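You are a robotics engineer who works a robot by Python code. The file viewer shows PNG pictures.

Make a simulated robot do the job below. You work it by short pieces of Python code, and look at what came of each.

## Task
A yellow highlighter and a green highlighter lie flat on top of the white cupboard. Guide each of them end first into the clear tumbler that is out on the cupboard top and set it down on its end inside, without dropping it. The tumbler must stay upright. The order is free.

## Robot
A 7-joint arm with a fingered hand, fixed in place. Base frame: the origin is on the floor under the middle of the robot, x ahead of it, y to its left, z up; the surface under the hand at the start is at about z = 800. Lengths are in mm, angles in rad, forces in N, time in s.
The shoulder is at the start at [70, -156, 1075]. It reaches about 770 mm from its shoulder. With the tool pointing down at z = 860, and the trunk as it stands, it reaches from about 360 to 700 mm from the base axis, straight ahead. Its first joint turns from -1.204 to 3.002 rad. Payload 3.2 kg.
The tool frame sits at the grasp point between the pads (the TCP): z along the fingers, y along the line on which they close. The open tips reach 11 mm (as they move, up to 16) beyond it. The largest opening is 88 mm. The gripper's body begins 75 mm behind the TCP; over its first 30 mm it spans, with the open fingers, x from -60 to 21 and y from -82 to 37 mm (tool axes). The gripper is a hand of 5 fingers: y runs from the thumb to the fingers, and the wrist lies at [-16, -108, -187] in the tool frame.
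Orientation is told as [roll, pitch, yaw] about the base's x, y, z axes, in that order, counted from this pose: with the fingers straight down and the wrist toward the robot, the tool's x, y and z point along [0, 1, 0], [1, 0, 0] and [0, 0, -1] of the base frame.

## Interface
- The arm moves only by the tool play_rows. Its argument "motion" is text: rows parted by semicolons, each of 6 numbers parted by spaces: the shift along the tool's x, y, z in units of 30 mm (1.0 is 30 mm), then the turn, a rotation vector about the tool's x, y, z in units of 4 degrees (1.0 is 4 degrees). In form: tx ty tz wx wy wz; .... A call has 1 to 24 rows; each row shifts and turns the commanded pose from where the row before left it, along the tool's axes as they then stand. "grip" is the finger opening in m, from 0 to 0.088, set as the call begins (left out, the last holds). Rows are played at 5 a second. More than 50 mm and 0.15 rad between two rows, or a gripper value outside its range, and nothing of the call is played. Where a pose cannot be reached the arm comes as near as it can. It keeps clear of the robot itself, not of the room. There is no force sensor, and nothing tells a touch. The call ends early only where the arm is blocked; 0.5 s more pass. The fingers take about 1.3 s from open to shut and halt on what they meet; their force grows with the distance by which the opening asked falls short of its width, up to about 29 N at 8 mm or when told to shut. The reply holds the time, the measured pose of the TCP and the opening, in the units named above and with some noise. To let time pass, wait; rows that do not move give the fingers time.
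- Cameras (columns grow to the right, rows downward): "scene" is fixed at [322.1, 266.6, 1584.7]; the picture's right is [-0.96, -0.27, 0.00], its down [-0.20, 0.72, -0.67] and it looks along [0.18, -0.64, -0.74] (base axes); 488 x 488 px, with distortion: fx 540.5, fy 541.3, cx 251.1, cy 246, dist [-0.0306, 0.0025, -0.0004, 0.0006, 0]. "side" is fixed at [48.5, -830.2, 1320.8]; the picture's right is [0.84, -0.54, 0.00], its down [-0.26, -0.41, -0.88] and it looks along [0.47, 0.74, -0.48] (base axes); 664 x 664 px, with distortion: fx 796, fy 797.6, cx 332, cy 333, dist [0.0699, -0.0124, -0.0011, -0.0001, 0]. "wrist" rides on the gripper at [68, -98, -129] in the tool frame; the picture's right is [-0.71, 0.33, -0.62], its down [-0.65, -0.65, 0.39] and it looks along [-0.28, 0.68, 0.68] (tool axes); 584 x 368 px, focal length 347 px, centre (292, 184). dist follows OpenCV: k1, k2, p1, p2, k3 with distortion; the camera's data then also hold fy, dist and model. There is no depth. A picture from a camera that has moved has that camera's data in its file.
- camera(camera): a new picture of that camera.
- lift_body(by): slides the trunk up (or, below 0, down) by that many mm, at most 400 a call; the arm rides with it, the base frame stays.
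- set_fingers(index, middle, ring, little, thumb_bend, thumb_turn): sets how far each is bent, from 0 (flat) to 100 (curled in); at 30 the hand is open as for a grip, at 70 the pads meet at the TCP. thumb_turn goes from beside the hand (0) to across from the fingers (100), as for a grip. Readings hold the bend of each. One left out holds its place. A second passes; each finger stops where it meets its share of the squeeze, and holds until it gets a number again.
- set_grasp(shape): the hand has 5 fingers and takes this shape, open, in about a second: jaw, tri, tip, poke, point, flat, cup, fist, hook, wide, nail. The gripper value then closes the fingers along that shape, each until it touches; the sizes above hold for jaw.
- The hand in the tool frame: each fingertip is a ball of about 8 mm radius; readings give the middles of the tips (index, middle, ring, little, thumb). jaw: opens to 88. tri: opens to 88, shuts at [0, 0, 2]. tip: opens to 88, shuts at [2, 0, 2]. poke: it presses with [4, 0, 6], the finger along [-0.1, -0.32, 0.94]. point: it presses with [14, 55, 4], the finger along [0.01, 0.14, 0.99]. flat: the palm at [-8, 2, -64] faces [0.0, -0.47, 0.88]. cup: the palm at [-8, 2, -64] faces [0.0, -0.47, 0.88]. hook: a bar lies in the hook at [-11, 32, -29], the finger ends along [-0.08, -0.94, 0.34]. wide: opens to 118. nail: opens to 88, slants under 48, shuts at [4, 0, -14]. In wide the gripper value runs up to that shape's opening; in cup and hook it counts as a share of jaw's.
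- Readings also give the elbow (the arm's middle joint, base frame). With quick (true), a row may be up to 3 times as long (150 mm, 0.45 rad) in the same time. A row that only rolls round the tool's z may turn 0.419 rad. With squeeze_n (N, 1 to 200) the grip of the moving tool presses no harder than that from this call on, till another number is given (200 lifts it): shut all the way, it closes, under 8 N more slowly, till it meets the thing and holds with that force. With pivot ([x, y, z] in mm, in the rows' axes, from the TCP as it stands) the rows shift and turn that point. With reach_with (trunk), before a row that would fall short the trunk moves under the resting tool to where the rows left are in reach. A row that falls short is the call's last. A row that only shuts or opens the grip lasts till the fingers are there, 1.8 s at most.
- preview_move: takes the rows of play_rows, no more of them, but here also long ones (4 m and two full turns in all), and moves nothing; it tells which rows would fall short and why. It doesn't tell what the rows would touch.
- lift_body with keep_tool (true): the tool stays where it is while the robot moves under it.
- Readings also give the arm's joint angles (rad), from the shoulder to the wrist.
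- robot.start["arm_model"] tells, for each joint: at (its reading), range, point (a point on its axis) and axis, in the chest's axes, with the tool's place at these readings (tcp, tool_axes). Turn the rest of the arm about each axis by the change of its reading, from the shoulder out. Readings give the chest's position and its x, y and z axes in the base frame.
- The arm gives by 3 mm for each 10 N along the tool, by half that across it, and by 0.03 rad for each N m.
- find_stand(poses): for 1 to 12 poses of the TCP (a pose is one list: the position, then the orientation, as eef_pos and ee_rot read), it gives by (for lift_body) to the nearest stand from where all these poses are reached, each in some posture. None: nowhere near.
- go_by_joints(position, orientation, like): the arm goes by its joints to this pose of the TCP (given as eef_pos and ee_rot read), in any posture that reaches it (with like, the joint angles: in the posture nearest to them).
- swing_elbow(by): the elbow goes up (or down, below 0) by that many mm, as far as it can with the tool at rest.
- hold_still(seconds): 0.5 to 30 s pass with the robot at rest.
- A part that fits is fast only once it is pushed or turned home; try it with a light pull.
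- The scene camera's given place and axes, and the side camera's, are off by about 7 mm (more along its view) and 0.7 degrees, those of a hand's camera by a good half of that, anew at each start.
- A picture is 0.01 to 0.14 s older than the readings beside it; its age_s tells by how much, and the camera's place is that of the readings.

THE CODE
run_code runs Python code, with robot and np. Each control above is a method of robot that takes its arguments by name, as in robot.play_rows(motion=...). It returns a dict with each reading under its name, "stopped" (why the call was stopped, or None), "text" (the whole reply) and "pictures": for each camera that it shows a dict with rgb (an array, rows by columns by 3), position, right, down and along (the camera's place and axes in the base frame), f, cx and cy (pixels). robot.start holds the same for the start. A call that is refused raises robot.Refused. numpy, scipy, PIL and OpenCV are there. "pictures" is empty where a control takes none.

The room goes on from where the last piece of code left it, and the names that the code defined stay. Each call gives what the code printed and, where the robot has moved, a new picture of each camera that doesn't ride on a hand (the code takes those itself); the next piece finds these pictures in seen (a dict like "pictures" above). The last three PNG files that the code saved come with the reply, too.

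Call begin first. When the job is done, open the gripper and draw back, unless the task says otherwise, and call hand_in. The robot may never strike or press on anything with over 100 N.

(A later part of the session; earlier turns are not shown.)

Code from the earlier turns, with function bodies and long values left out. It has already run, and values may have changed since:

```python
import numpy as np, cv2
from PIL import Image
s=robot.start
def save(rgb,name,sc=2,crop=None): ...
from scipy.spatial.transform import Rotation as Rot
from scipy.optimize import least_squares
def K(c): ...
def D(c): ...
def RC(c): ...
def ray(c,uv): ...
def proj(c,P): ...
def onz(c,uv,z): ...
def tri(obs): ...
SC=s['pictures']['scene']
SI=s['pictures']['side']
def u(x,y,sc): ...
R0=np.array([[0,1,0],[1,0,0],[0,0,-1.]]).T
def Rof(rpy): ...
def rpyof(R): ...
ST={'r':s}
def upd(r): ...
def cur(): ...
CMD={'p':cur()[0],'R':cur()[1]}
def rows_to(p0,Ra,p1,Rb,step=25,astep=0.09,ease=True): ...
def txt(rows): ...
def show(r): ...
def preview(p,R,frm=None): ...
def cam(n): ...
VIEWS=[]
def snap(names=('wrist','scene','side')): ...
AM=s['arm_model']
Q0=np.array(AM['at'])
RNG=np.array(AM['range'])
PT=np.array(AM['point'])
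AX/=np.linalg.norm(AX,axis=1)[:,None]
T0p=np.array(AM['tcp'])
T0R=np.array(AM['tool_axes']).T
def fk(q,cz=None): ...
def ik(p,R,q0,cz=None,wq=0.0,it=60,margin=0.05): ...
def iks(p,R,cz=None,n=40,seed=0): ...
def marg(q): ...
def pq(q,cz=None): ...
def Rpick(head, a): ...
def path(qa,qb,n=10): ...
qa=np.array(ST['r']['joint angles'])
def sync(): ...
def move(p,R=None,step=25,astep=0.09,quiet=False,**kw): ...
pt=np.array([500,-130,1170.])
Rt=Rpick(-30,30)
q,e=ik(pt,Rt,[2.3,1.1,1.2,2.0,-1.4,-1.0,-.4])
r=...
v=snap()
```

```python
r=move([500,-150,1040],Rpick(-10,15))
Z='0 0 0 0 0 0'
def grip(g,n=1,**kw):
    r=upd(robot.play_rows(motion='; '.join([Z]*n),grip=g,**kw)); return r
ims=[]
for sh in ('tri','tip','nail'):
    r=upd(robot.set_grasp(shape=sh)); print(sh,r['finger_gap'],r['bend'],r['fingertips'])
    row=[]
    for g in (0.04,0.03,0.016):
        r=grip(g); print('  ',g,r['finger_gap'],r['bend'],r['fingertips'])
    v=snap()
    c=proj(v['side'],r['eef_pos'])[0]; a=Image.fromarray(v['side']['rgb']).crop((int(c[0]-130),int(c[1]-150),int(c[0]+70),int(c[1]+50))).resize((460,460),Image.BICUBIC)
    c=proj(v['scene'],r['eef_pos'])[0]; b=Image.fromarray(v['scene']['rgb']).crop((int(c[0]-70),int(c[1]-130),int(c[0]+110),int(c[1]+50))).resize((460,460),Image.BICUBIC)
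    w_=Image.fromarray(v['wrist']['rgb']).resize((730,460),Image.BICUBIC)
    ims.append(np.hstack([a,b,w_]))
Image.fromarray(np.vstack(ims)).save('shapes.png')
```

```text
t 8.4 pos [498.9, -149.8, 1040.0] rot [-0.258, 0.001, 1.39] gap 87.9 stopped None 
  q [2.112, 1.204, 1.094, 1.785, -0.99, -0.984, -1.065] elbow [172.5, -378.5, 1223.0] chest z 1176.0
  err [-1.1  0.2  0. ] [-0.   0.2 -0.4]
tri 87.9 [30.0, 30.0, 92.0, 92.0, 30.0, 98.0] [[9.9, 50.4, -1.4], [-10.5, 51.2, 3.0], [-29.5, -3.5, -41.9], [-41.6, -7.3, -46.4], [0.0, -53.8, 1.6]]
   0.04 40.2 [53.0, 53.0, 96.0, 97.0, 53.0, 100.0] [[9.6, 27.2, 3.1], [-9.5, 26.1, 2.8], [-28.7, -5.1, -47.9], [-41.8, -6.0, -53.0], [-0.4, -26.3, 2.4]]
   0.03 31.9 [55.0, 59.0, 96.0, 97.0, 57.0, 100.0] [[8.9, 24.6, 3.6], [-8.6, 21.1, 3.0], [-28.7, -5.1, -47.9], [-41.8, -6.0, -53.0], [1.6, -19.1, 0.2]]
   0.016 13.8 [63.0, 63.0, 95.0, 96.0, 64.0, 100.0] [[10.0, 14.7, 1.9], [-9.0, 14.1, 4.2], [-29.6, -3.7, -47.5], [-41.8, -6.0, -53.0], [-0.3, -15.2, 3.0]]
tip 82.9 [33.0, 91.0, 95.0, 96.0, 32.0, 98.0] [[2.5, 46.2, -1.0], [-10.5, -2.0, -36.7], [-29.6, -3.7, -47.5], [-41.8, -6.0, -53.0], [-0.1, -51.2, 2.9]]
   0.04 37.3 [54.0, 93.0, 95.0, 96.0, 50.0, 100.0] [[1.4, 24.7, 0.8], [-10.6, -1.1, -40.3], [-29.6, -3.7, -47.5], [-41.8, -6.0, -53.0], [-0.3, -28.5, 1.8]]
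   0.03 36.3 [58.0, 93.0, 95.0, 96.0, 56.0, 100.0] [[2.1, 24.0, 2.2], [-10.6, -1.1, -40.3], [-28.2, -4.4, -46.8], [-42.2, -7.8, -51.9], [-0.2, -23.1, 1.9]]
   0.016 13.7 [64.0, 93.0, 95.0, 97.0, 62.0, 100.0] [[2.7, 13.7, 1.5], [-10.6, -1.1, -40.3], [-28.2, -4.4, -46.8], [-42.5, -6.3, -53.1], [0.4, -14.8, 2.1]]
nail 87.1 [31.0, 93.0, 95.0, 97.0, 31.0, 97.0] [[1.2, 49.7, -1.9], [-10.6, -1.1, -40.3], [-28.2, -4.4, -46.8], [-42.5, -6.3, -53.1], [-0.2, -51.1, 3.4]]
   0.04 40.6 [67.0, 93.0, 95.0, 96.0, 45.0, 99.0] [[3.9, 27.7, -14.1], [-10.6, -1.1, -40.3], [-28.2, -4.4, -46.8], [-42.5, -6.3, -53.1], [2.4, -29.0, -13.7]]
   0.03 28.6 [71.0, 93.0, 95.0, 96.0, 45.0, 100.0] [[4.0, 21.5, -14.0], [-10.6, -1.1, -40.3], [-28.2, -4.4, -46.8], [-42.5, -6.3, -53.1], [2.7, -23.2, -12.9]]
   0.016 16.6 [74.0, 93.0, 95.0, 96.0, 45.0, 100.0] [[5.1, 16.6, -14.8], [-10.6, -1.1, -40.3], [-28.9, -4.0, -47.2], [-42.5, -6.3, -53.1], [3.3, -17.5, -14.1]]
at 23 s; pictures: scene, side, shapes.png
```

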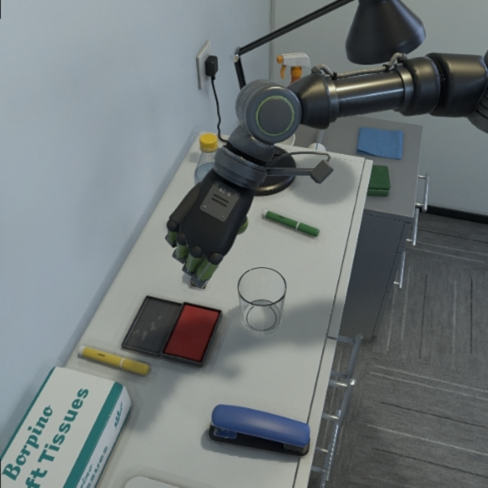

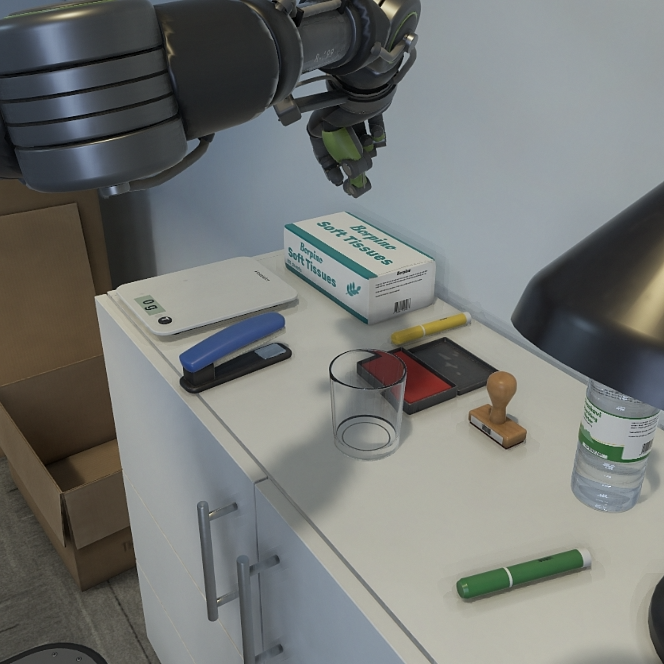

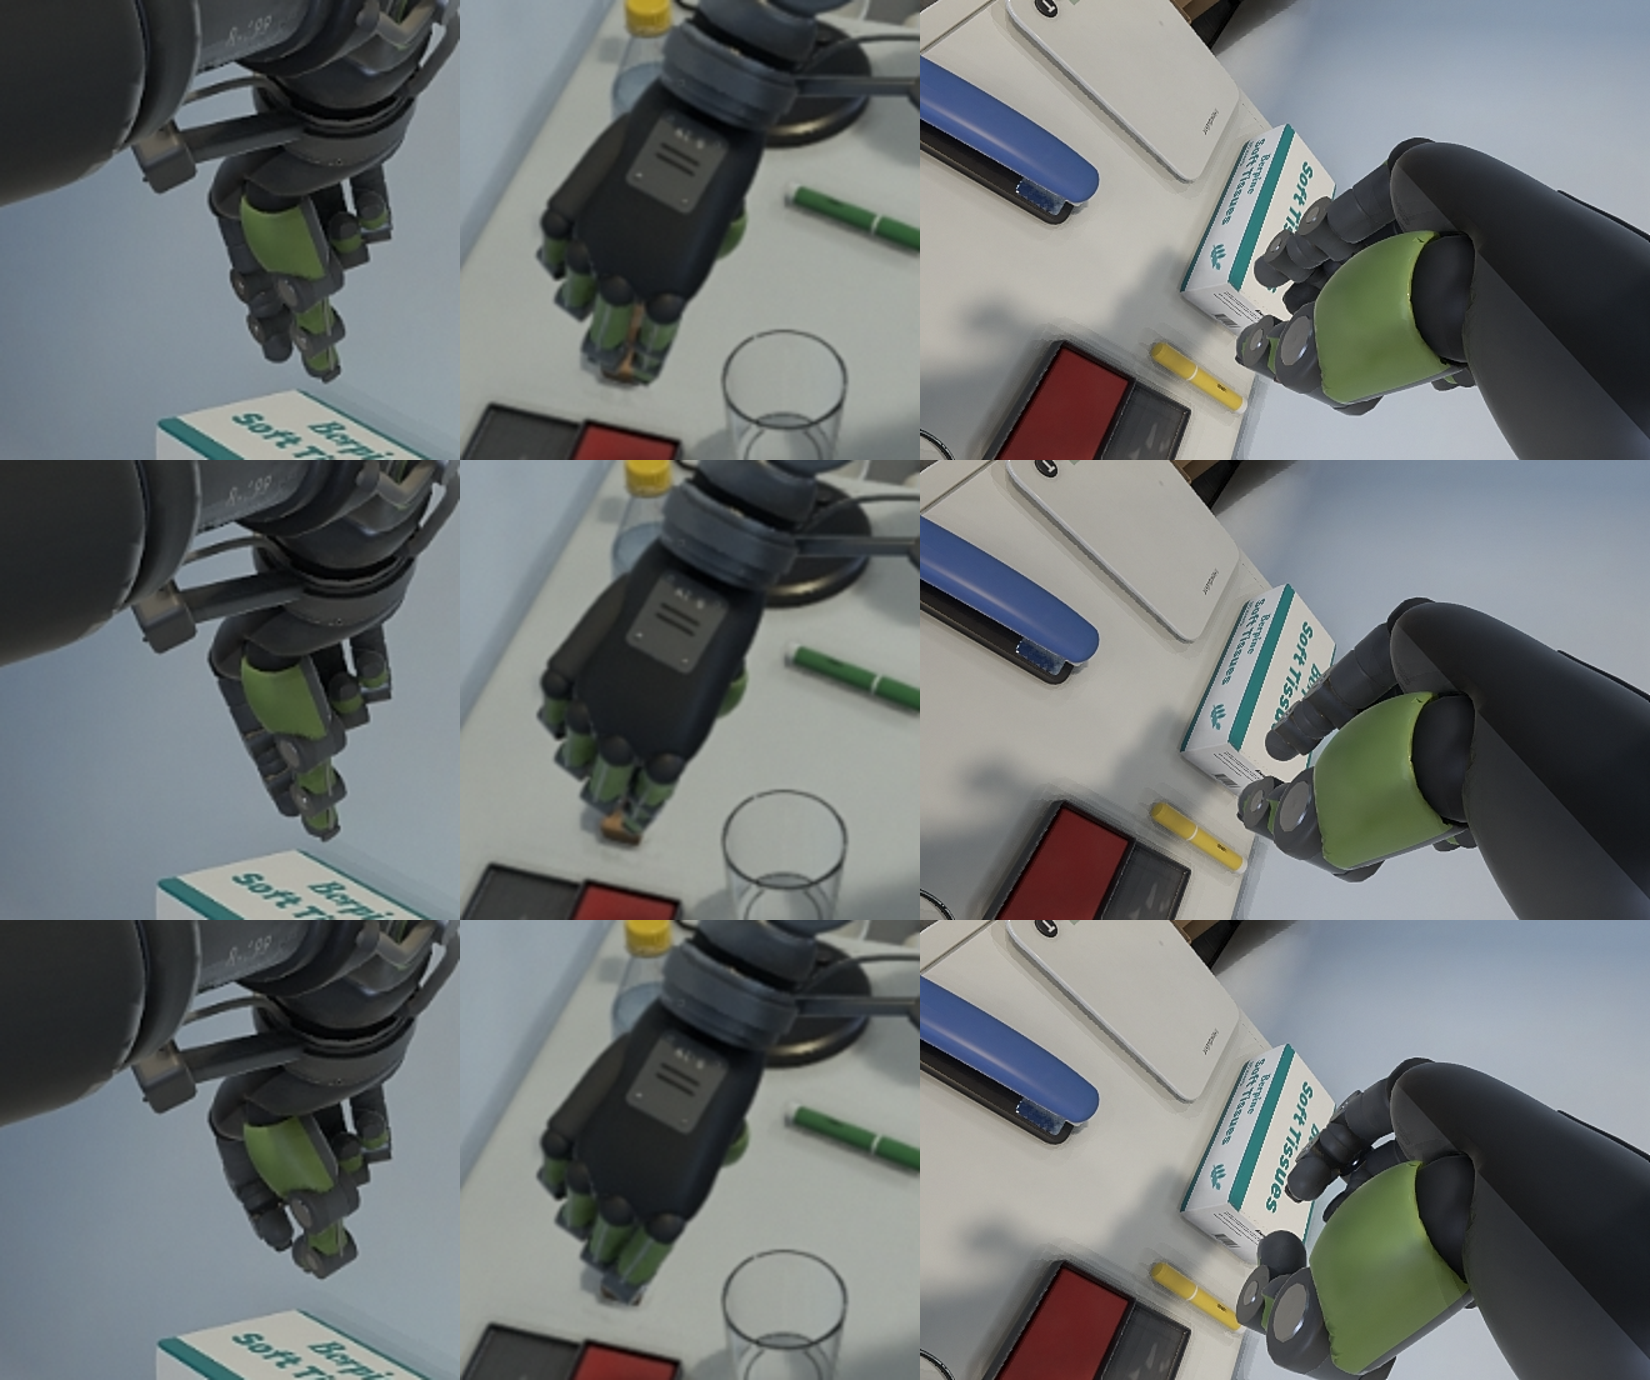

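```python
r=upd(robot.set_grasp(shape='tri')); r=grip(0.036)
v=snap()
save(v['scene']['rgb'],'a.png',5,(220,0,460,200))
save(v['side']['rgb'],'b.png',3,(430,130,664,664))
save(v['wrist']['rgb'],'w.png',2.5)
```

```text
at 26 s; pictures: scene, side, a.png, b.png, w.png
```

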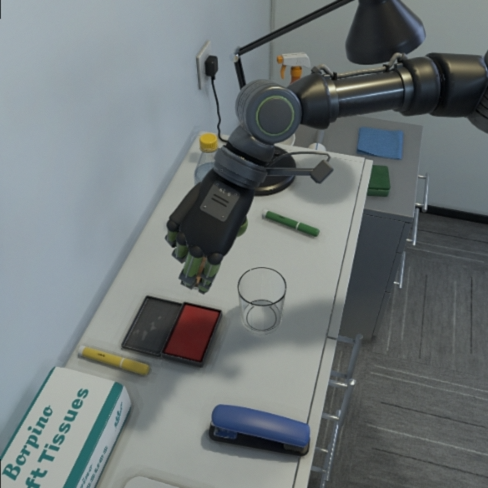

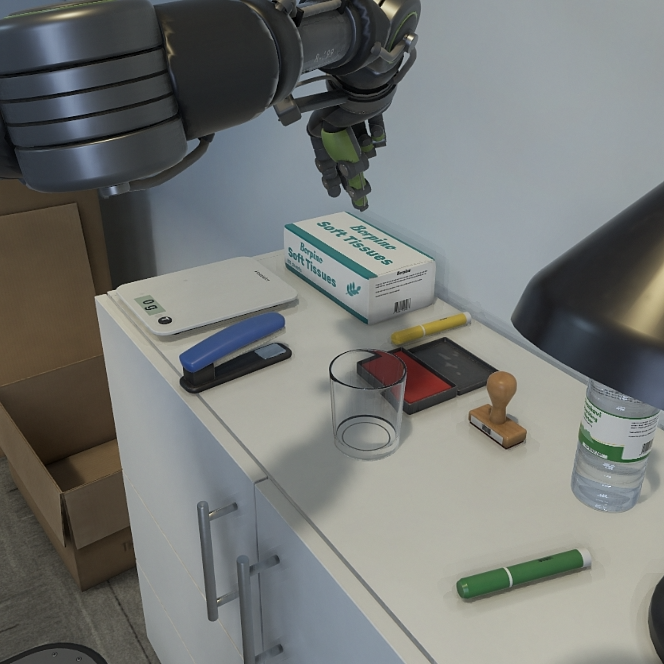

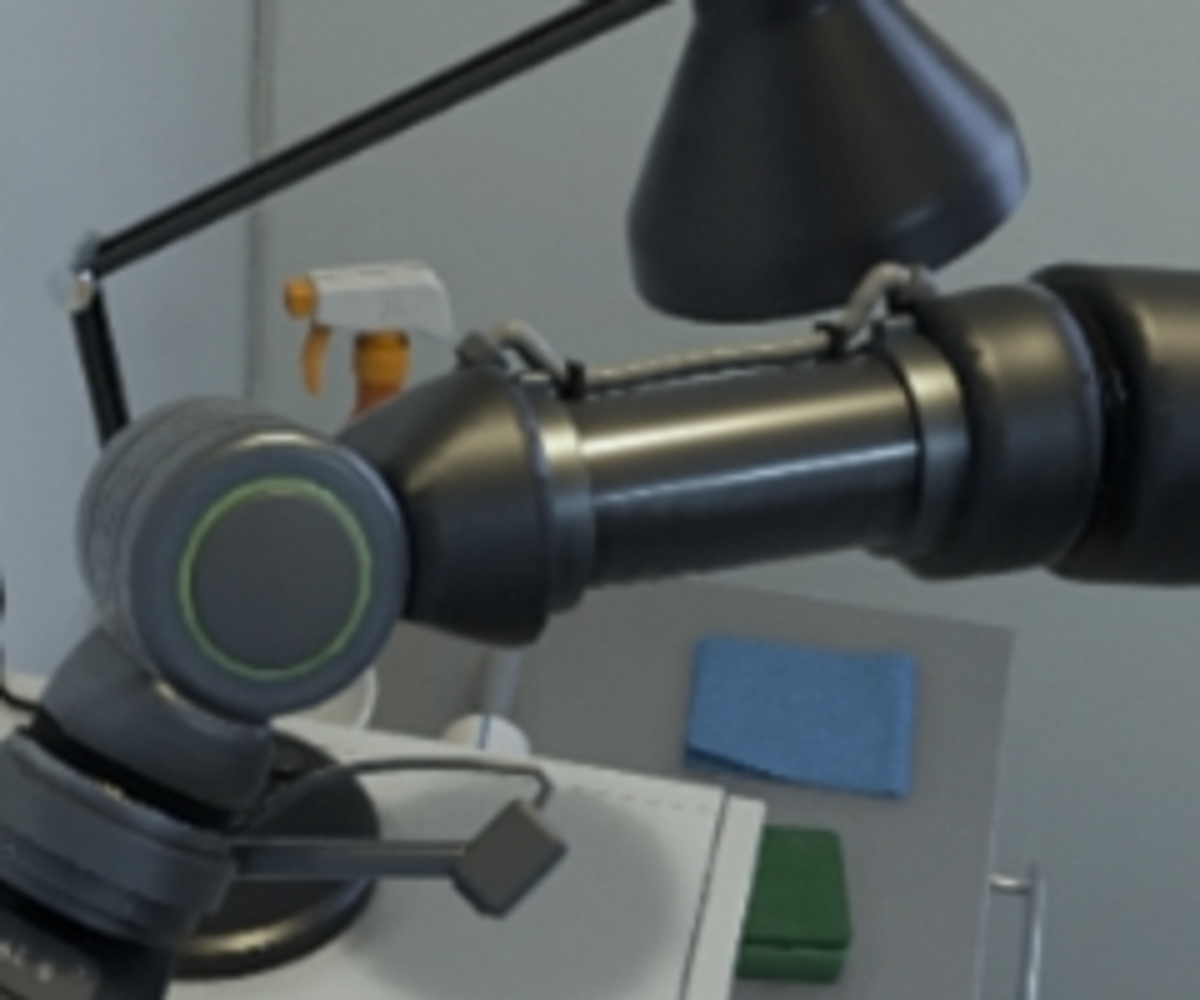

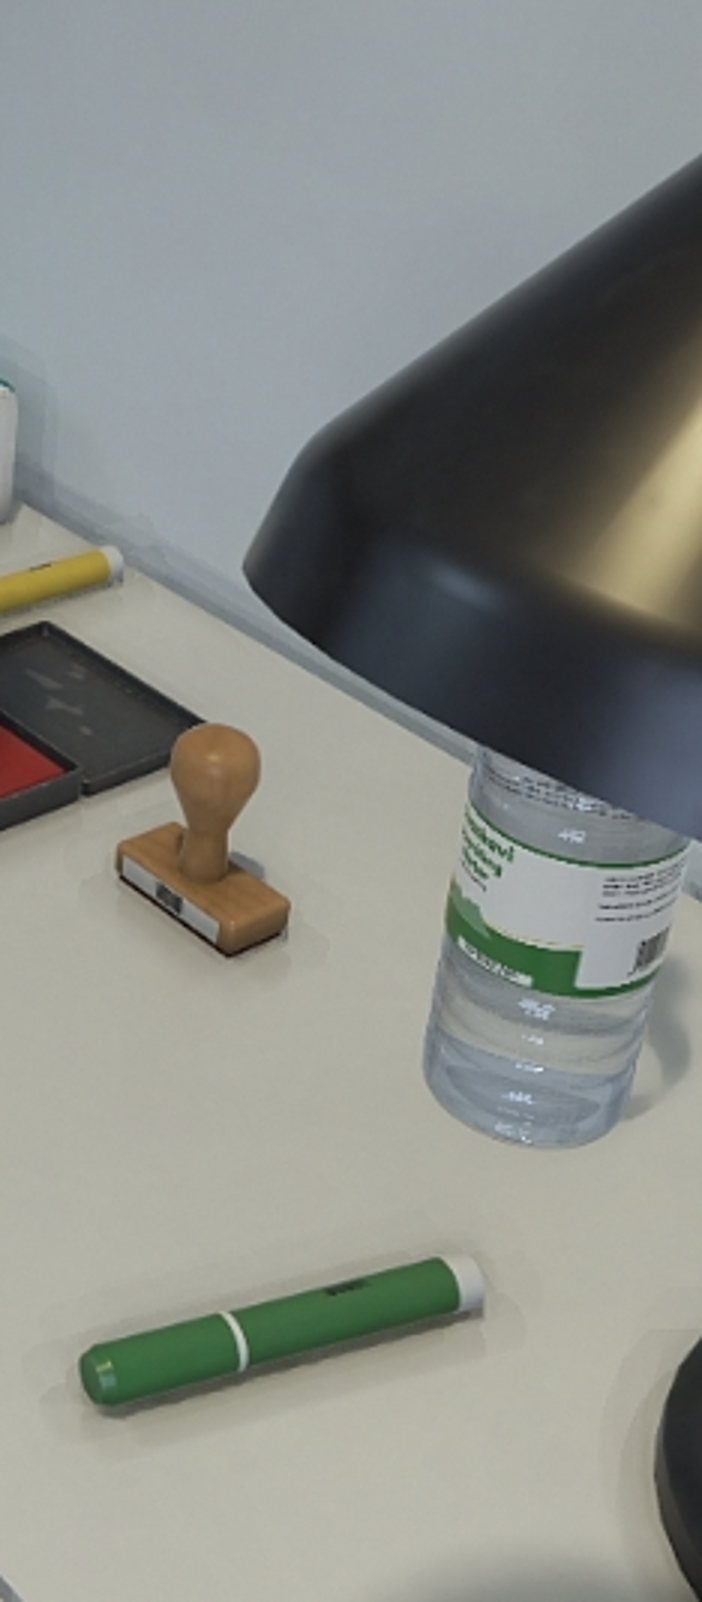

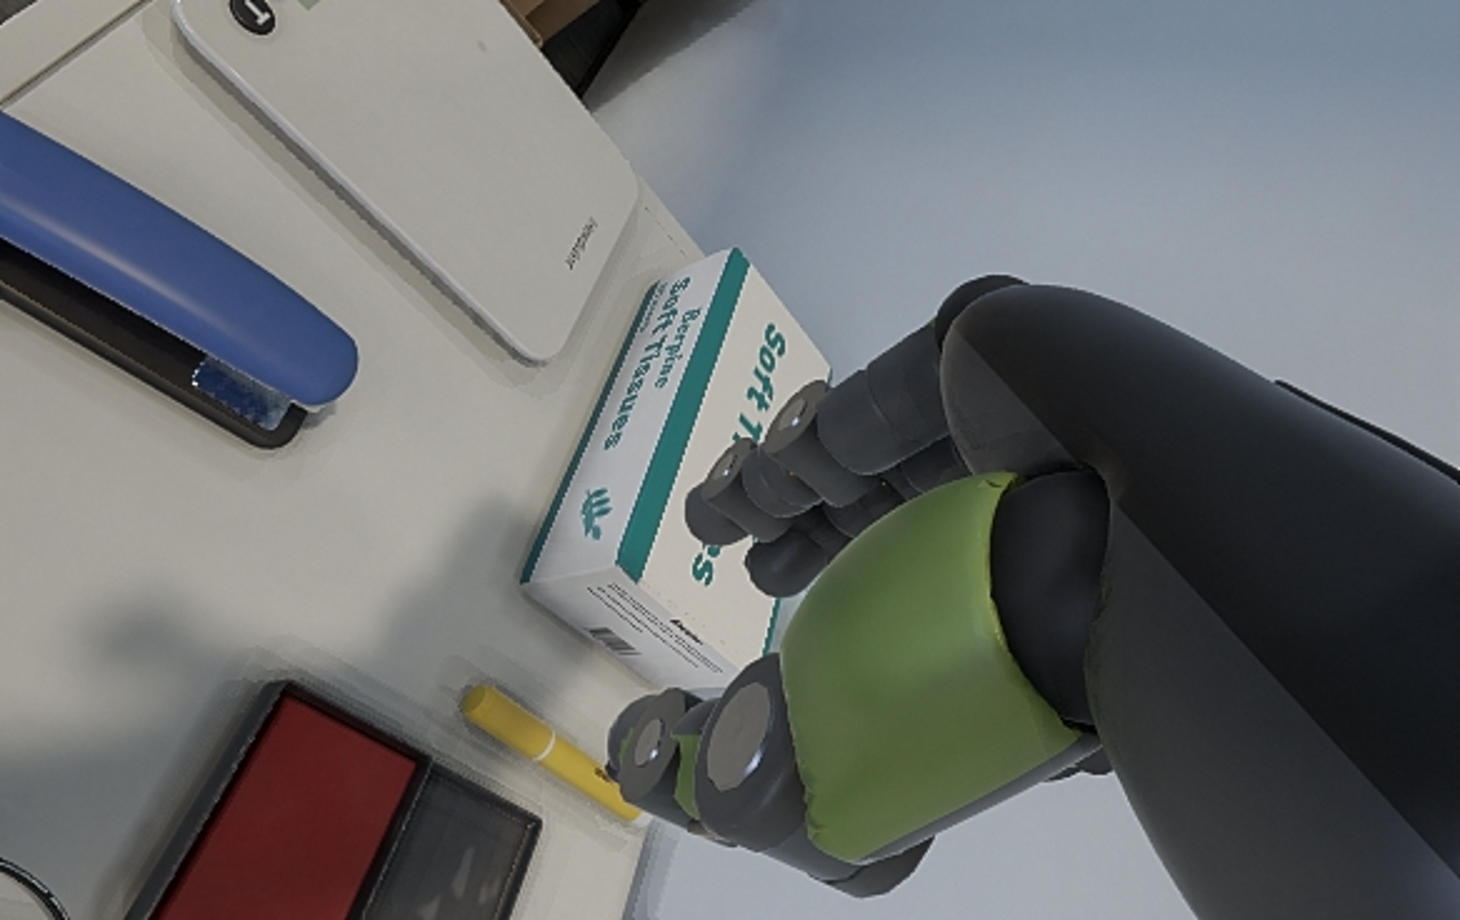

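```python
o,d=ray(SC,(220+828/5,215/5))
for t in range(750,1150,50):
    P=o+d*t; rad=40/540*t*np.dot(d,SC['along'])*0.95
    print(t,P,'r',round(rad),'side px',proj(SI,P)[0],'r px',round(796*rad/((P-SI['position'])@SI['along'])))
print('bottle',tri([(SC,u(537,560,2.5)),(SI,u(1213,985,2))]), onz(SC,u(522,345,2.5),1010))
CAL=[VIEWS[0],VIEWS[2],v]
for p_,R_ in [([560,-120,940],Rpick(-3,5)),([520,-220,980],Rpick(-45,-5))]:
    r=move(p_,R_); robot.hold_still(seconds=0.5); v=snap(); CAL.append(v)
    save(v['wrist']['rgb'],'w%d.png'%len(CAL),2.5)
```

```text
750 [ 329.6 -403.3 1247.5] r 48 side px [345.9  26.8] r px 79
800 [ 330.1 -447.9 1225. ] r 51 side px [389.   79.1] r px 89
850 [ 330.6 -492.6 1202.6] r 54 side px [436.2 136.1] r px 99
900 [ 331.1 -537.3 1180.1] r 58 side px [488.2 198.6] r px 110
950 [ 331.6 -581.9 1157.6] r 61 side px [546.3 267.7] r px 123
1000 [ 332.1 -626.6 1135.1] r 64 side px [611.9 345.1] r px 137
1050 [ 332.6 -671.2 1112.6] r 67 side px [686.9 432.7] r px 152
1100 [ 333.1 -715.9 1090.2] r 71 side px [773.9 533.7] r px 170
bottle (array([ 601.4, -454. ,  799.6]), array([5., 5.])) [ 597.7 -453.4 1010. ]
t 27.5 pos [556.9, -120.6, 939.6] rot [-0.089, -0.002, 1.516] gap 36.2 stopped None 
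  q [1.74, 0.761, 1.127, 1.192, -0.684, -1.045, -1.428] elbow [268.9, -307.9, 1196.8] chest z 1176.0
  err [-3.1 -0.6 -0.4] [ 0.1 -0.1 -0.1]
t 30.2 pos [517.5, -220.4, 979.1] rot [0.084, -0.004, 0.783] gap 36.2 stopped None 
  q [2.054, 1.225, 0.941, 1.597, -0.965, -0.883, -0.644] elbow [170.1, -377.4, 1213.7] chest z 1176.9
  err [-2.5 -0.4 -0.9] [ 0.  -0.3 -0.1]
at 31 s; pictures: scene, side, w4.png, w5.png
```

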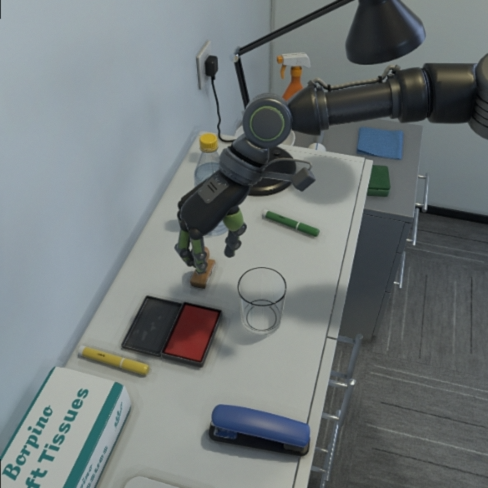

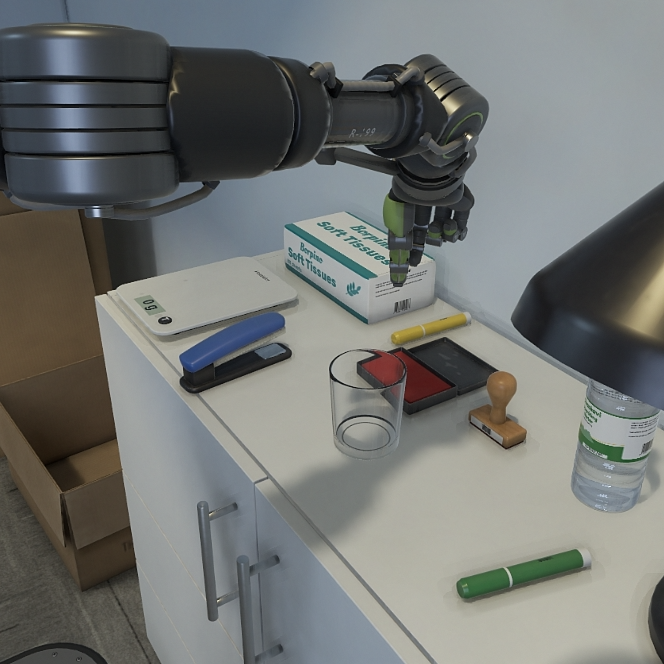

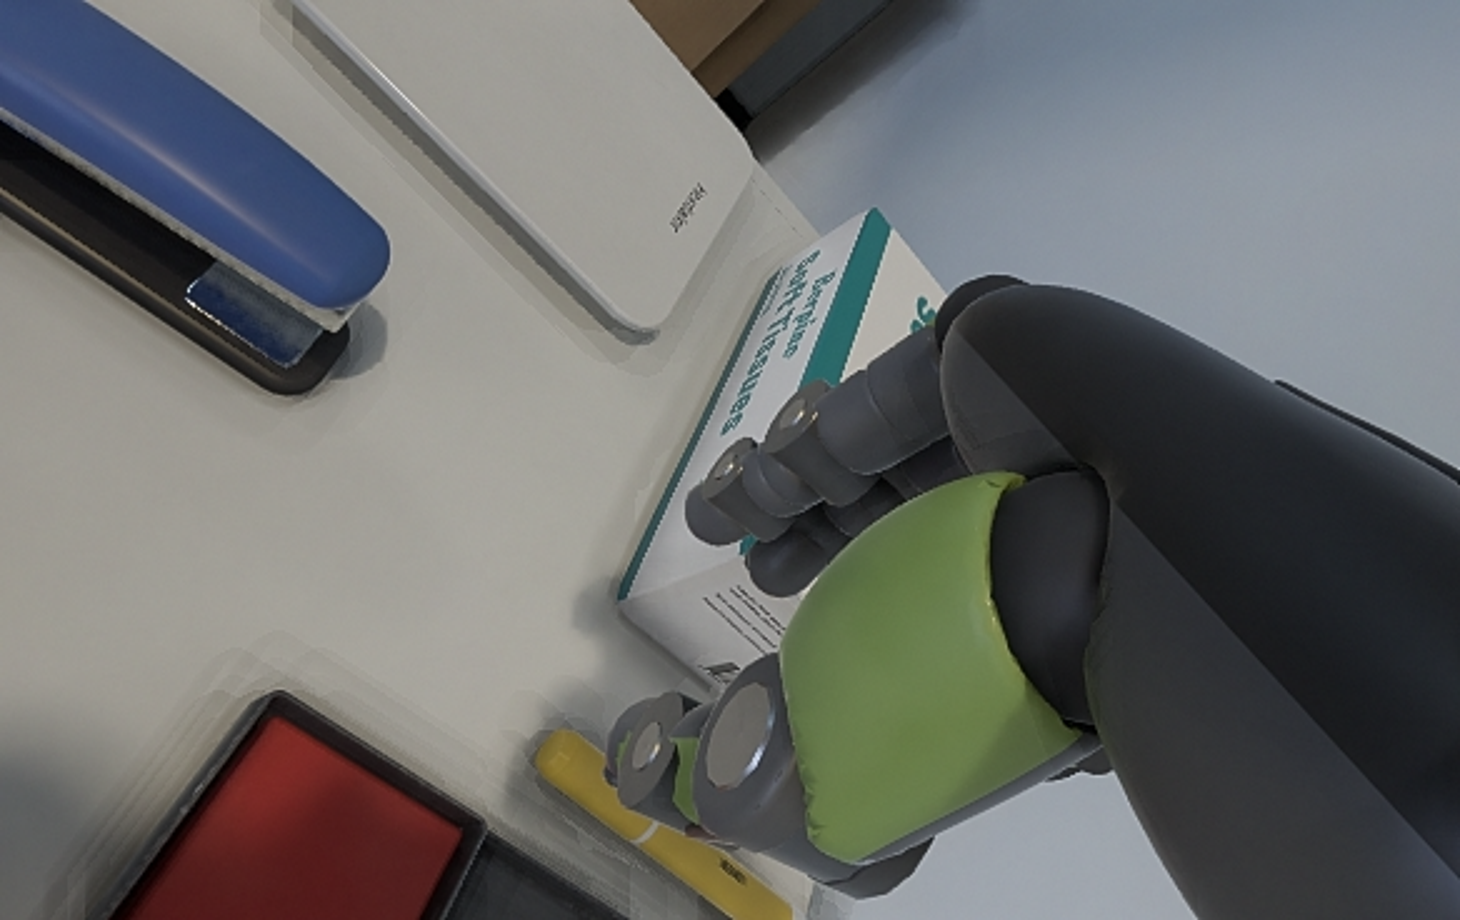

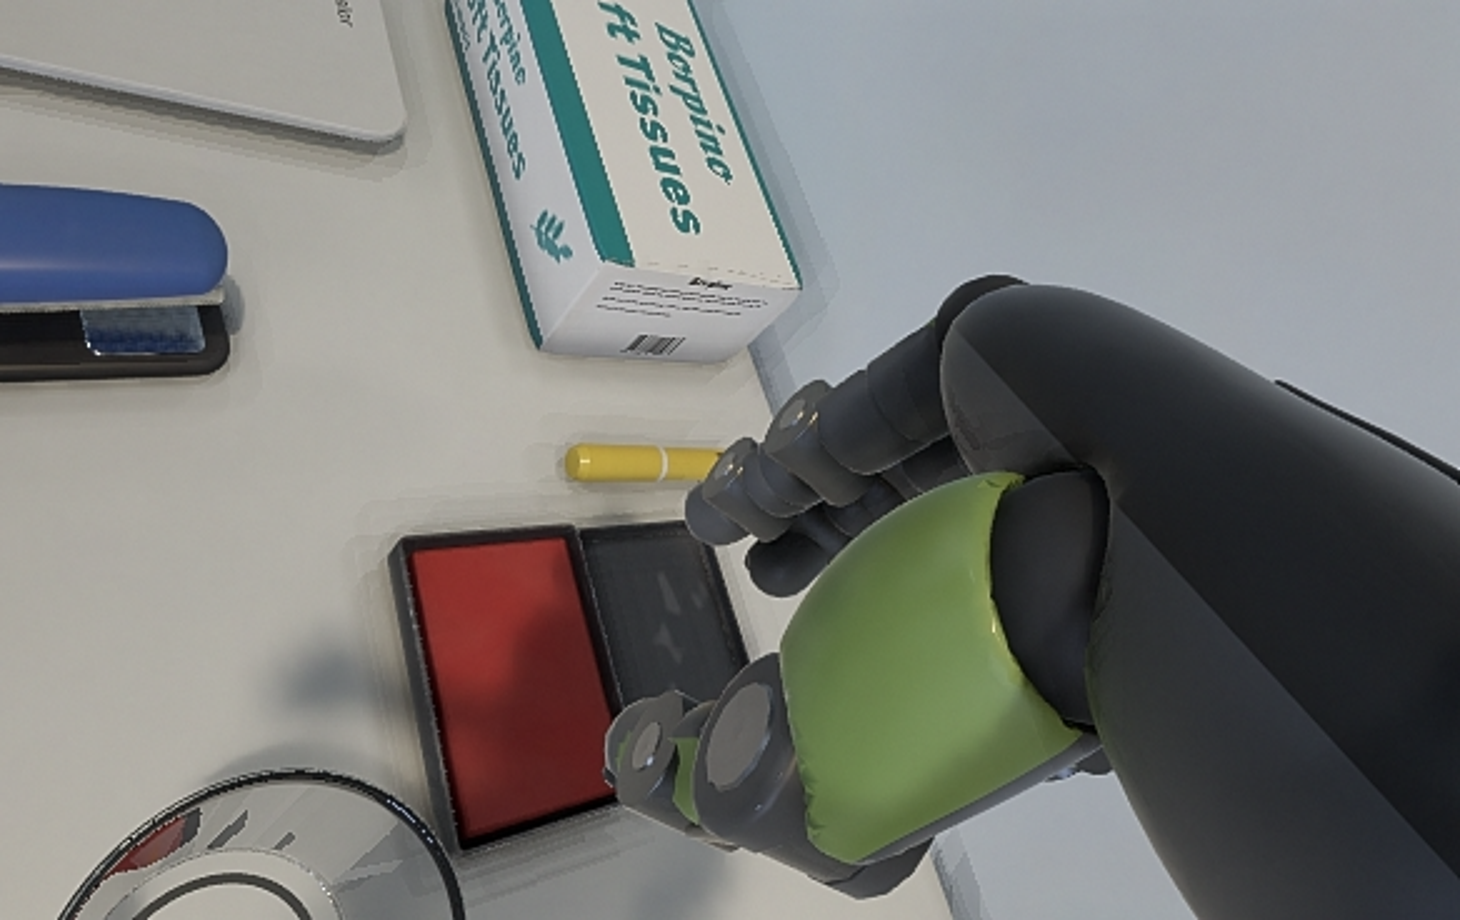

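```python
OBS=[]
def add(c,kind,sc,d):
    for k,x in d.items(): OBS.append((c,kind,k,np.array(u(*x,sc))))
add(CAL[0]['wrist'],'w',2,dict(padA=(46,332),padB=(217,445),padC=(224,206),padD=(349,311),T1=(25,68),T2=(50,60),B1=(20,144),ring=(171,183),stamp=(407,432)))
add(CAL[1]['wrist'],'w',2,dict(T1=(224,345),T2=(244,357),B1=(157,348),T3=(337,57),T4=(357,402),ring=(193,463),padC=(196,512),padD=(147,686)))
add(CAL[2]['wrist'],'w',2.5,dict(T1=(617,563),T2=(638,581),B1=(522,582),T3=(749,263),padA=(287,682),padC=(540,820),ring=(545,748)))
add(CAL[3]['wrist'],'w',2.5,dict(B1=(618,598),T3=(890,228),padA=(277,692)))
add(CAL[4]['wrist'],'w',2.5,dict(T1=(602,260),T2=(634,267),B1=(538,348),T4=(801,288),padA=(402,538),padB=(463,848),ring=(664,464)))
add(SC,'sc',2.5,dict(T1=(307,962),T2=(288,955),T4=(137,918),padA=(507,908),padB=(553,776),padC=(306,862),padD=(368,742),ring=(305,908),stamp=(502,635),gring=(745,564),gw=(664,536),yw=(207,879)))
add(SI,'si',2,dict(T1=(738,558),T2=(753,553),B1=(736,646),T3=(583,447),T4=(871,522),padB=(818,812),padC=(892,676),ring=(846,661),stamp=(1003,770),gring=(1017,1154),gw=(1166,1117),yw=(931,637)))
CORR={'w':np.zeros(6),'sc':np.zeros(6),'si':np.zeros(6)}
def fix(c,kind,x=None):
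    x=CORR[kind] if x is None else x
    Rm=RC(c); Rn=Rot.from_rotvec(x[3:]).as_matrix()@Rm
    d=dict(c); d['position']=np.array(c['position'])+Rm.T@x[:3]; d['right'],d['down'],d['along']=Rn; return d
KNOWN=[]
def ba():
    names=sorted({o[2] for o in OBS}); P0=[tri([(fix(o[0],o[1]),o[3]) for o in OBS if o[2]==n])[0] for n in names]
    kinds=['w','sc','si']; sig={'w':np.r_[[3,3,4],[.006]*3],'sc':np.r_[[5,5,8],[.01]*3],'si':np.r_[[5,5,8],[.01]*3]}
    def res(x):
        cx={k:x[6*i:6*i+6] for i,k in enumerate(kinds)}; P=x[18:].reshape(-1,3); out=[]
        for c,k,n,uv in OBS: out+=list((proj(fix(c,k,cx[k]),P[names.index(n)])[0]-uv)/(0.9 if k=='w' else 0.7))
        for c,k,Pk,uv,sg in KNOWN: out+=list((proj(fix(c,k,cx[k]),Pk)[0]-uv)/sg)
        for k in kinds: out+=list(cx[k]/sig[k])
        return np.array(out)
    sol=least_squares(res,np.r_[np.zeros(18),np.ravel(P0)],loss='soft_l1',f_scale=2,x_scale=np.r_[np.tile([1,1,1,.002,.002,.002],3),np.ones(3*len(names))])
    for i,k in enumerate(kinds): CORR[k]=sol.x[6*i:6*i+6]; print(k,CORR[k][:3],np.degrees(CORR[k][3:]).round(2).tolist())
    P=dict(zip(names,sol.x[18:].reshape(-1,3)))
    rr=sol.fun[:2*len(OBS)].reshape(-1,2)
    print('rms',np.sqrt((rr**2).mean()),[(o[1],o[2],r_.round(1).tolist()) for o,r_ in zip(OBS,rr) if np.abs(r_).max()>1.5])
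    print('known',sol.fun[2*len(OBS):2*len(OBS)+2*len(KNOWN)])
    for n in names: print(n,P[n])
    return P
PP=ba()
def tips(r):
    return np.array(r['eef_pos'])+np.array(r['fingertips'])@Rof(r['ee_rot']).T
def mark(c,pts,name,sc=4,crop=None,rad=None,ret=False,col=(255,0,0)):
    im=Image.fromarray(c['rgb']); x0=y0=0
    if crop: im=im.crop(crop); x0,y0=crop[:2]
    a=np.array(im.resize((int(im.width*sc),int(im.height*sc)),Image.BICUBIC))
    for P in pts:
        q=proj(c,P)[0]; X=int(round((q[0]-x0+.5)*sc-.5));Y=int(round((q[1]-y0+.5)*sc-.5))
        cv2.circle(a,(X,Y),2,col,-1)
        if rad: cv2.circle(a,(X,Y),int(rad*c['f']/((P-c['position'])@c['along'])*sc),col,1)
    if ret: return a
    Image.fromarray(a).save(name)
def around(c,P,h):
    q=proj(c,P)[0]; return (int(q[0]-h),int(q[1]-h),int(q[0]-h)+2*h,int(q[1]-h)+2*h)
rows=[]
for vv in (CAL[0],CAL[3],CAL[4]):
    rows.append(np.hstack([mark(fix(vv[n],k),tips(vv['r']),None,480/(2*h),around(fix(vv[n],k),vv['r']['eef_pos'],h),8,True) for n,k,h in(('scene','sc',60),('side','si',80),('wrist','w',120))]))
Image.fromarray(np.vstack(rows)).save('a.png')
```

```text
w [-0.1 -1.8  2.9] [0.36, -0.15, -0.19]
sc [ 2.5  2.3 -2.6] [-0.3, 0.33, -0.1]
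si [-2.3  1.5  2.9] [0.07, -0.01, -0.66]
rms 0.7796648944801142 [('w', 'padB', [0.9, 3.0]), ('w', 'padD', [-0.8, -1.5]), ('w', 'T1', [0.4, 1.5]), ('w', 'B1', [0.4, 1.6]), ('w', 'T2', [-1.0, -1.6]), ('w', 'padA', [-1.9, 0.7]), ('w', 'ring', [-2.0, -1.1])]
known []
B1 [603.7 -42.9 800. ]
T1 [603.8 -42.4 866.4]
T2 [617.1 -44.1 867.6]
T3 [619.  185.1 868.7]
T4 [718.1 -43.7 865.1]
gring [ 437.2 -488.7  805.2]
gw [ 509.1 -505.8  802.1]
padA [ 518.6 -137.8  811.9]
padB [ 520.4 -244.5  810.2]
padC [ 661.8 -138.2  803.5]
padD [ 662.8 -245.7  802. ]
ring [ 648.9 -107.6  804. ]
stamp [ 581.  -321.3  857.2]
yw [ 721.1 -109.4  802.1]
at 31 s; pictures: a.png
```

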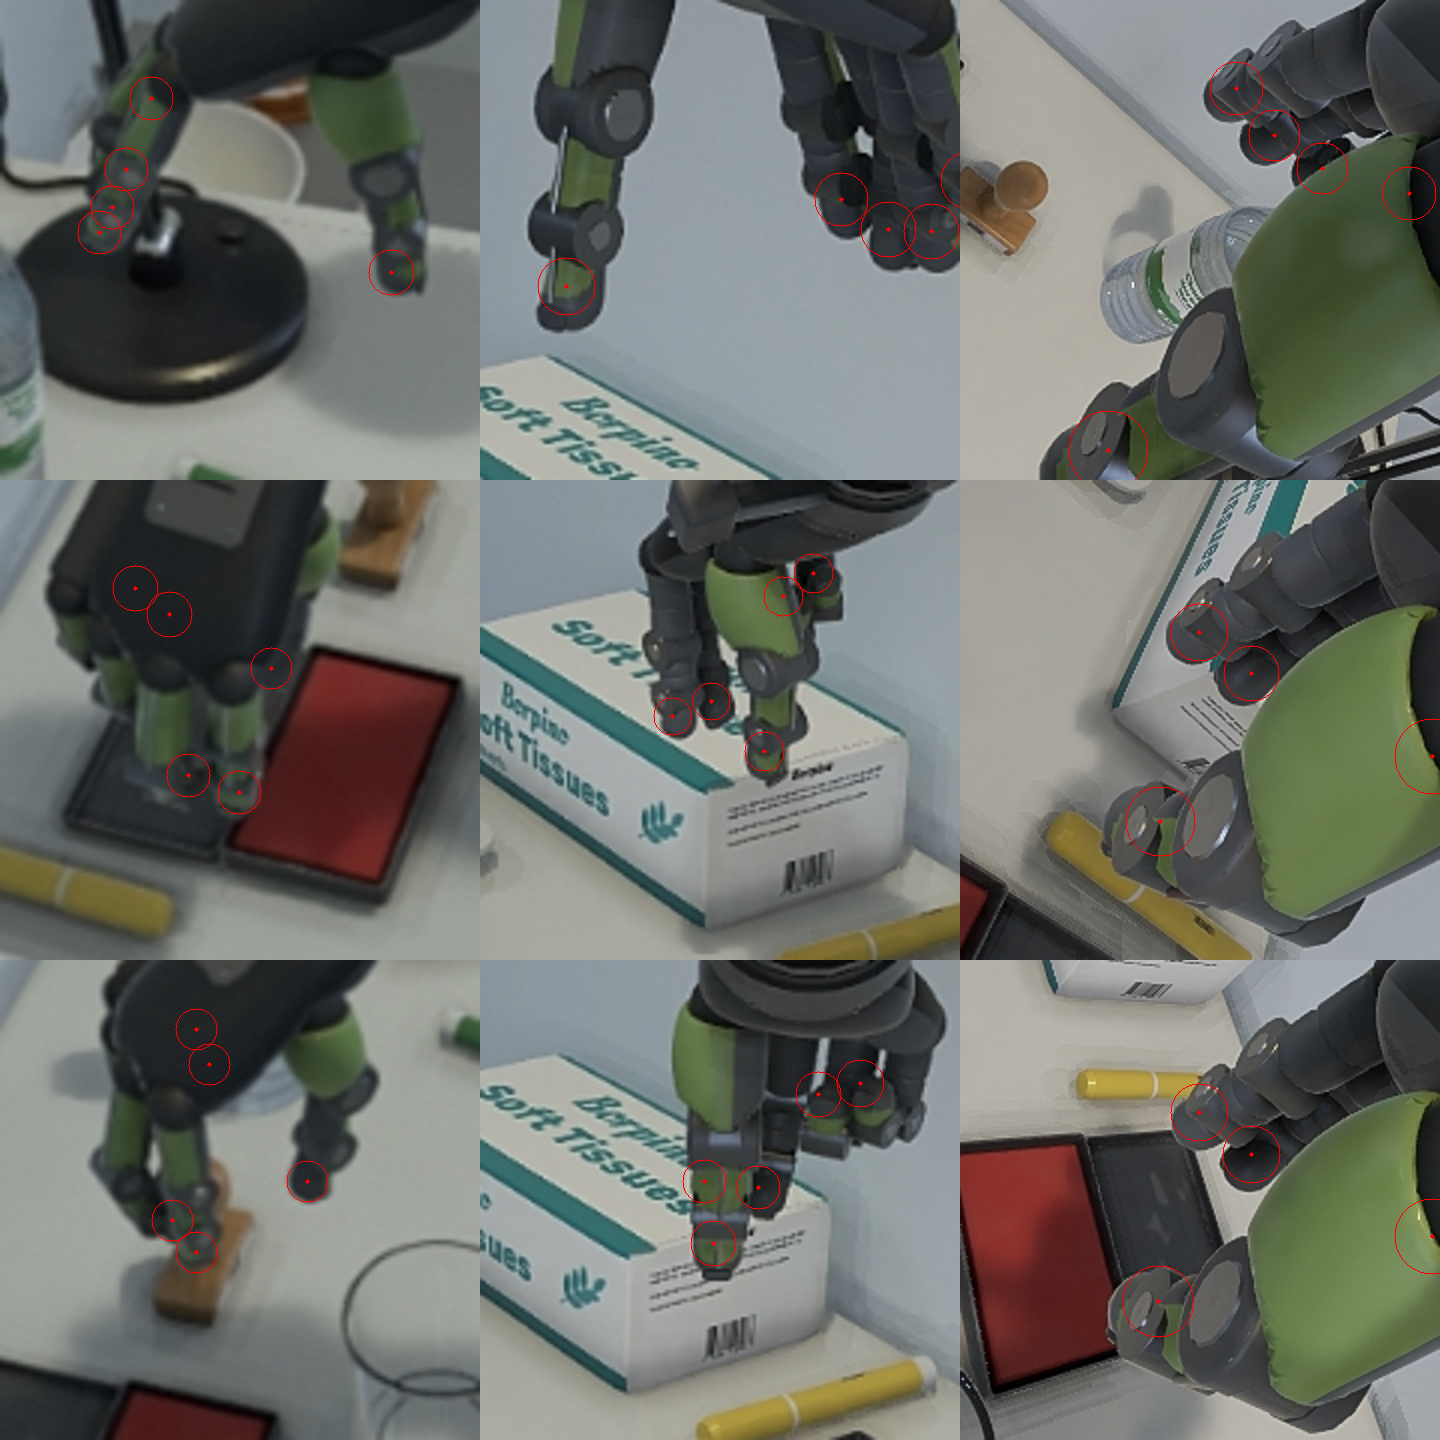

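```python
from scipy.ndimage import map_coordinates
def chroma(rgb,col):
    a=rgb.astype(float)
    return ((a[...,0]+a[...,1])/2-a[...,2]) if col=='y' else (a[...,1]-(a[...,0]+a[...,2])/2)
def pen_edges(c,A,B,col,ts,rad=8.5):
    ch=chroma(c['rgb'],col); out=[]
    a,b=proj(c,[A,B]); t=(b-a)/np.linalg.norm(b-a); n=np.array([-t[1],t[0]])
    for s_ in ts:
        P=A+(B-A)*s_; q=proj(c,P)[0]; rp=rad*c['f']/((P-c['position'])@c['along'])
        ss=np.arange(-2.0*rp,2.0*rp,0.25); xy=q+ss[:,None]*n
        if xy.min()<1 or xy[:,0].max()>ch.shape[1]-2 or xy[:,1].max()>ch.shape[0]-2: continue
        pr=map_coordinates(ch,[xy[:,1],xy[:,0]],order=1); bg=np.median(np.r_[pr[:6],pr[-6:]]); pk=np.percentile(pr,85)
        if pk-bg<15: continue
        idx=np.where(pr>bg+0.4*(pk-bg))[0]
        if idx[0]==0 or idx[-1]==len(pr)-1: continue
        wd=ss[idx[-1]]-ss[idx[0]]
        if not 1.4*rp<wd<2.7*rp: continue
        out+= [xy[idx[0]],xy[idx[-1]]]
    return out
def fit_pen(cams,A,B,col,ts=np.r_[.08:.34:.04,.46:.9:.04],horizontal=False):
    A=np.array(A,float);B=np.array(B,float)
    for it in range(2):
        rs=[];ids=[]
        for i,c in enumerate(cams):
            for e in pen_edges(c,A,B,col,ts): rs.append(ray(c,e)); ids.append(i)
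        O=np.array([r_[0] for r_ in rs]);Dd=np.array([r_[1] for r_ in rs]); ids=np.array(ids)
        d=(B-A)/np.linalg.norm(B-A); e1=np.cross(d,[0.1,0.2,1] if abs(d[2])<.7 else [1,0,0]);e1/=np.linalg.norm(e1);e2=np.cross(d,e1)
        def AB(x): return A+x[0]*e1+x[1]*e2,B+x[2]*e1+x[3]*e2
        def res(x):
            a,b=AB(x); n=np.cross(Dd,b-a); n/=np.linalg.norm(n,axis=1)[:,None]
            return np.r_[np.abs(((O-a)*n).sum(1))-x[4],(a[2]-b[2])*(5 if horizontal else 0),x[:4]*0.02]
        sol=least_squares(res,[0,0,0,0,8.5],loss='soft_l1',f_scale=.5); A,B=AB(sol.x)
    print('A',A,'B',B,'r %.2f'%sol.x[4],[(int((ids==i).sum()),round(float(np.sqrt((sol.fun[:len(ids)][ids==i]**2).mean())),2)) for i in set(ids)])
    return A,B
sc_,si_=fix(SC,'sc'),fix(SI,'si')
WC=[fix(v['wrist'],'w') for v in CAL]
YA,YB=fit_pen([sc_,si_]+WC,[599,-105,804],[726,-109,804],'y',horizontal=True)
fit_pen(WC,[599,-105,804],[726,-109,804],'y',horizontal=True)
GA,GB=fit_pen([sc_,si_],[392,-478,804],[516,-507,804],'g',horizontal=True)
def circ(C,r,n=72): 
    t=np.linspace(0,2*np.pi,n,endpoint=False); return np.array(C)+r*np.c_[np.cos(t),np.sin(t),0*t]
def fit_rim(cams,C,r):
    x=np.r_[C,r].astype(float)
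    for wd in (5,3,2):
        E=[]
        for c in cams:
            g=c['rgb'].astype(float).mean(2); Ps=circ(x[:3],x[3]); q=proj(c,Ps); t=np.roll(q,-1,0)-np.roll(q,1,0); t/=np.linalg.norm(t,axis=1)[:,None]
            for qi,ti in zip(q,t):
                n=np.array([-ti[1],ti[0]]); ss=np.arange(-wd,wd+.1,.25); xy=qi+ss[:,None]*n
                if xy.min()<1 or xy[:,0].max()>g.shape[1]-2 or xy[:,1].max()>g.shape[0]-2: continue
                pr=map_coordinates(g,[xy[:,1],xy[:,0]],order=1); i=pr.argmin()
                if 0<i<len(pr)-1 and min(pr[0],pr[-1])-pr[i]>12: E.append(ray(c,xy[i]))
        O=np.array([e[0] for e in E]);Dd=np.array([e[1] for e in E])
        def res(x):
            P=O+Dd*((x[2]-O[:,2])/Dd[:,2])[:,None]; return np.linalg.norm(P[:,:2]-x[:2],axis=1)-x[3]
        sol=least_squares(res,x,loss='soft_l1',f_scale=.5); x=sol.x
    print('circle',x,len(E),np.sqrt((sol.fun**2).mean())); return x
RIM=fit_rim([sc_,si_,WC[0]],[450,-256,888],37)
BOT=fit_rim([sc_,si_,WC[0]],[450,-257,804],24)
a=[mark(c,np.vstack([circ(RIM[:3],RIM[3],24),circ(BOT[:3],BOT[3],12),circ([RIM[0],RIM[1],796],33,24)]),None,600/(2*h),around(c,[450,-256,845],h),None,True) for c,h in((sc_,50),(si_,75),(WC[0],75))]
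b=[mark(c,[YA,YB],None,600/(2*h),around(c,(YA+YB)/2,h),8.5,True) for c,h in((sc_,50),(si_,60),(WC[0],60))]
Image.fromarray(np.vstack([np.hstack(a),np.hstack(b)])).save('a.png')
```

```text
A [ 599.  -105.4  805.3] B [ 725.9 -111.3  805.2] r 7.79 [(36, 0.58), (36, 0.73), (36, 0.97), (36, 0.82), (32, 1.19), (20, 2.27), (22, 1.13)]
A [ 599.  -105.8  806.1] B [ 725.9 -112.1  806.1] r 7.82 [(36, 1.19), (36, 0.38), (32, 1.21), (18, 2.11), (22, 1.01)]
A [ 392.1 -477.6  806. ] B [ 515.8 -507.8  805.8] r 7.43 [(36, 0.41), (36, 0.59)]
circle [ 451.9 -257.   889.1   39. ] 145 0.6887751321645345
circle [ 451.5 -255.4  802.5   25.7] 182 0.7920195126477287
at 31 s; pictures: a.png
```

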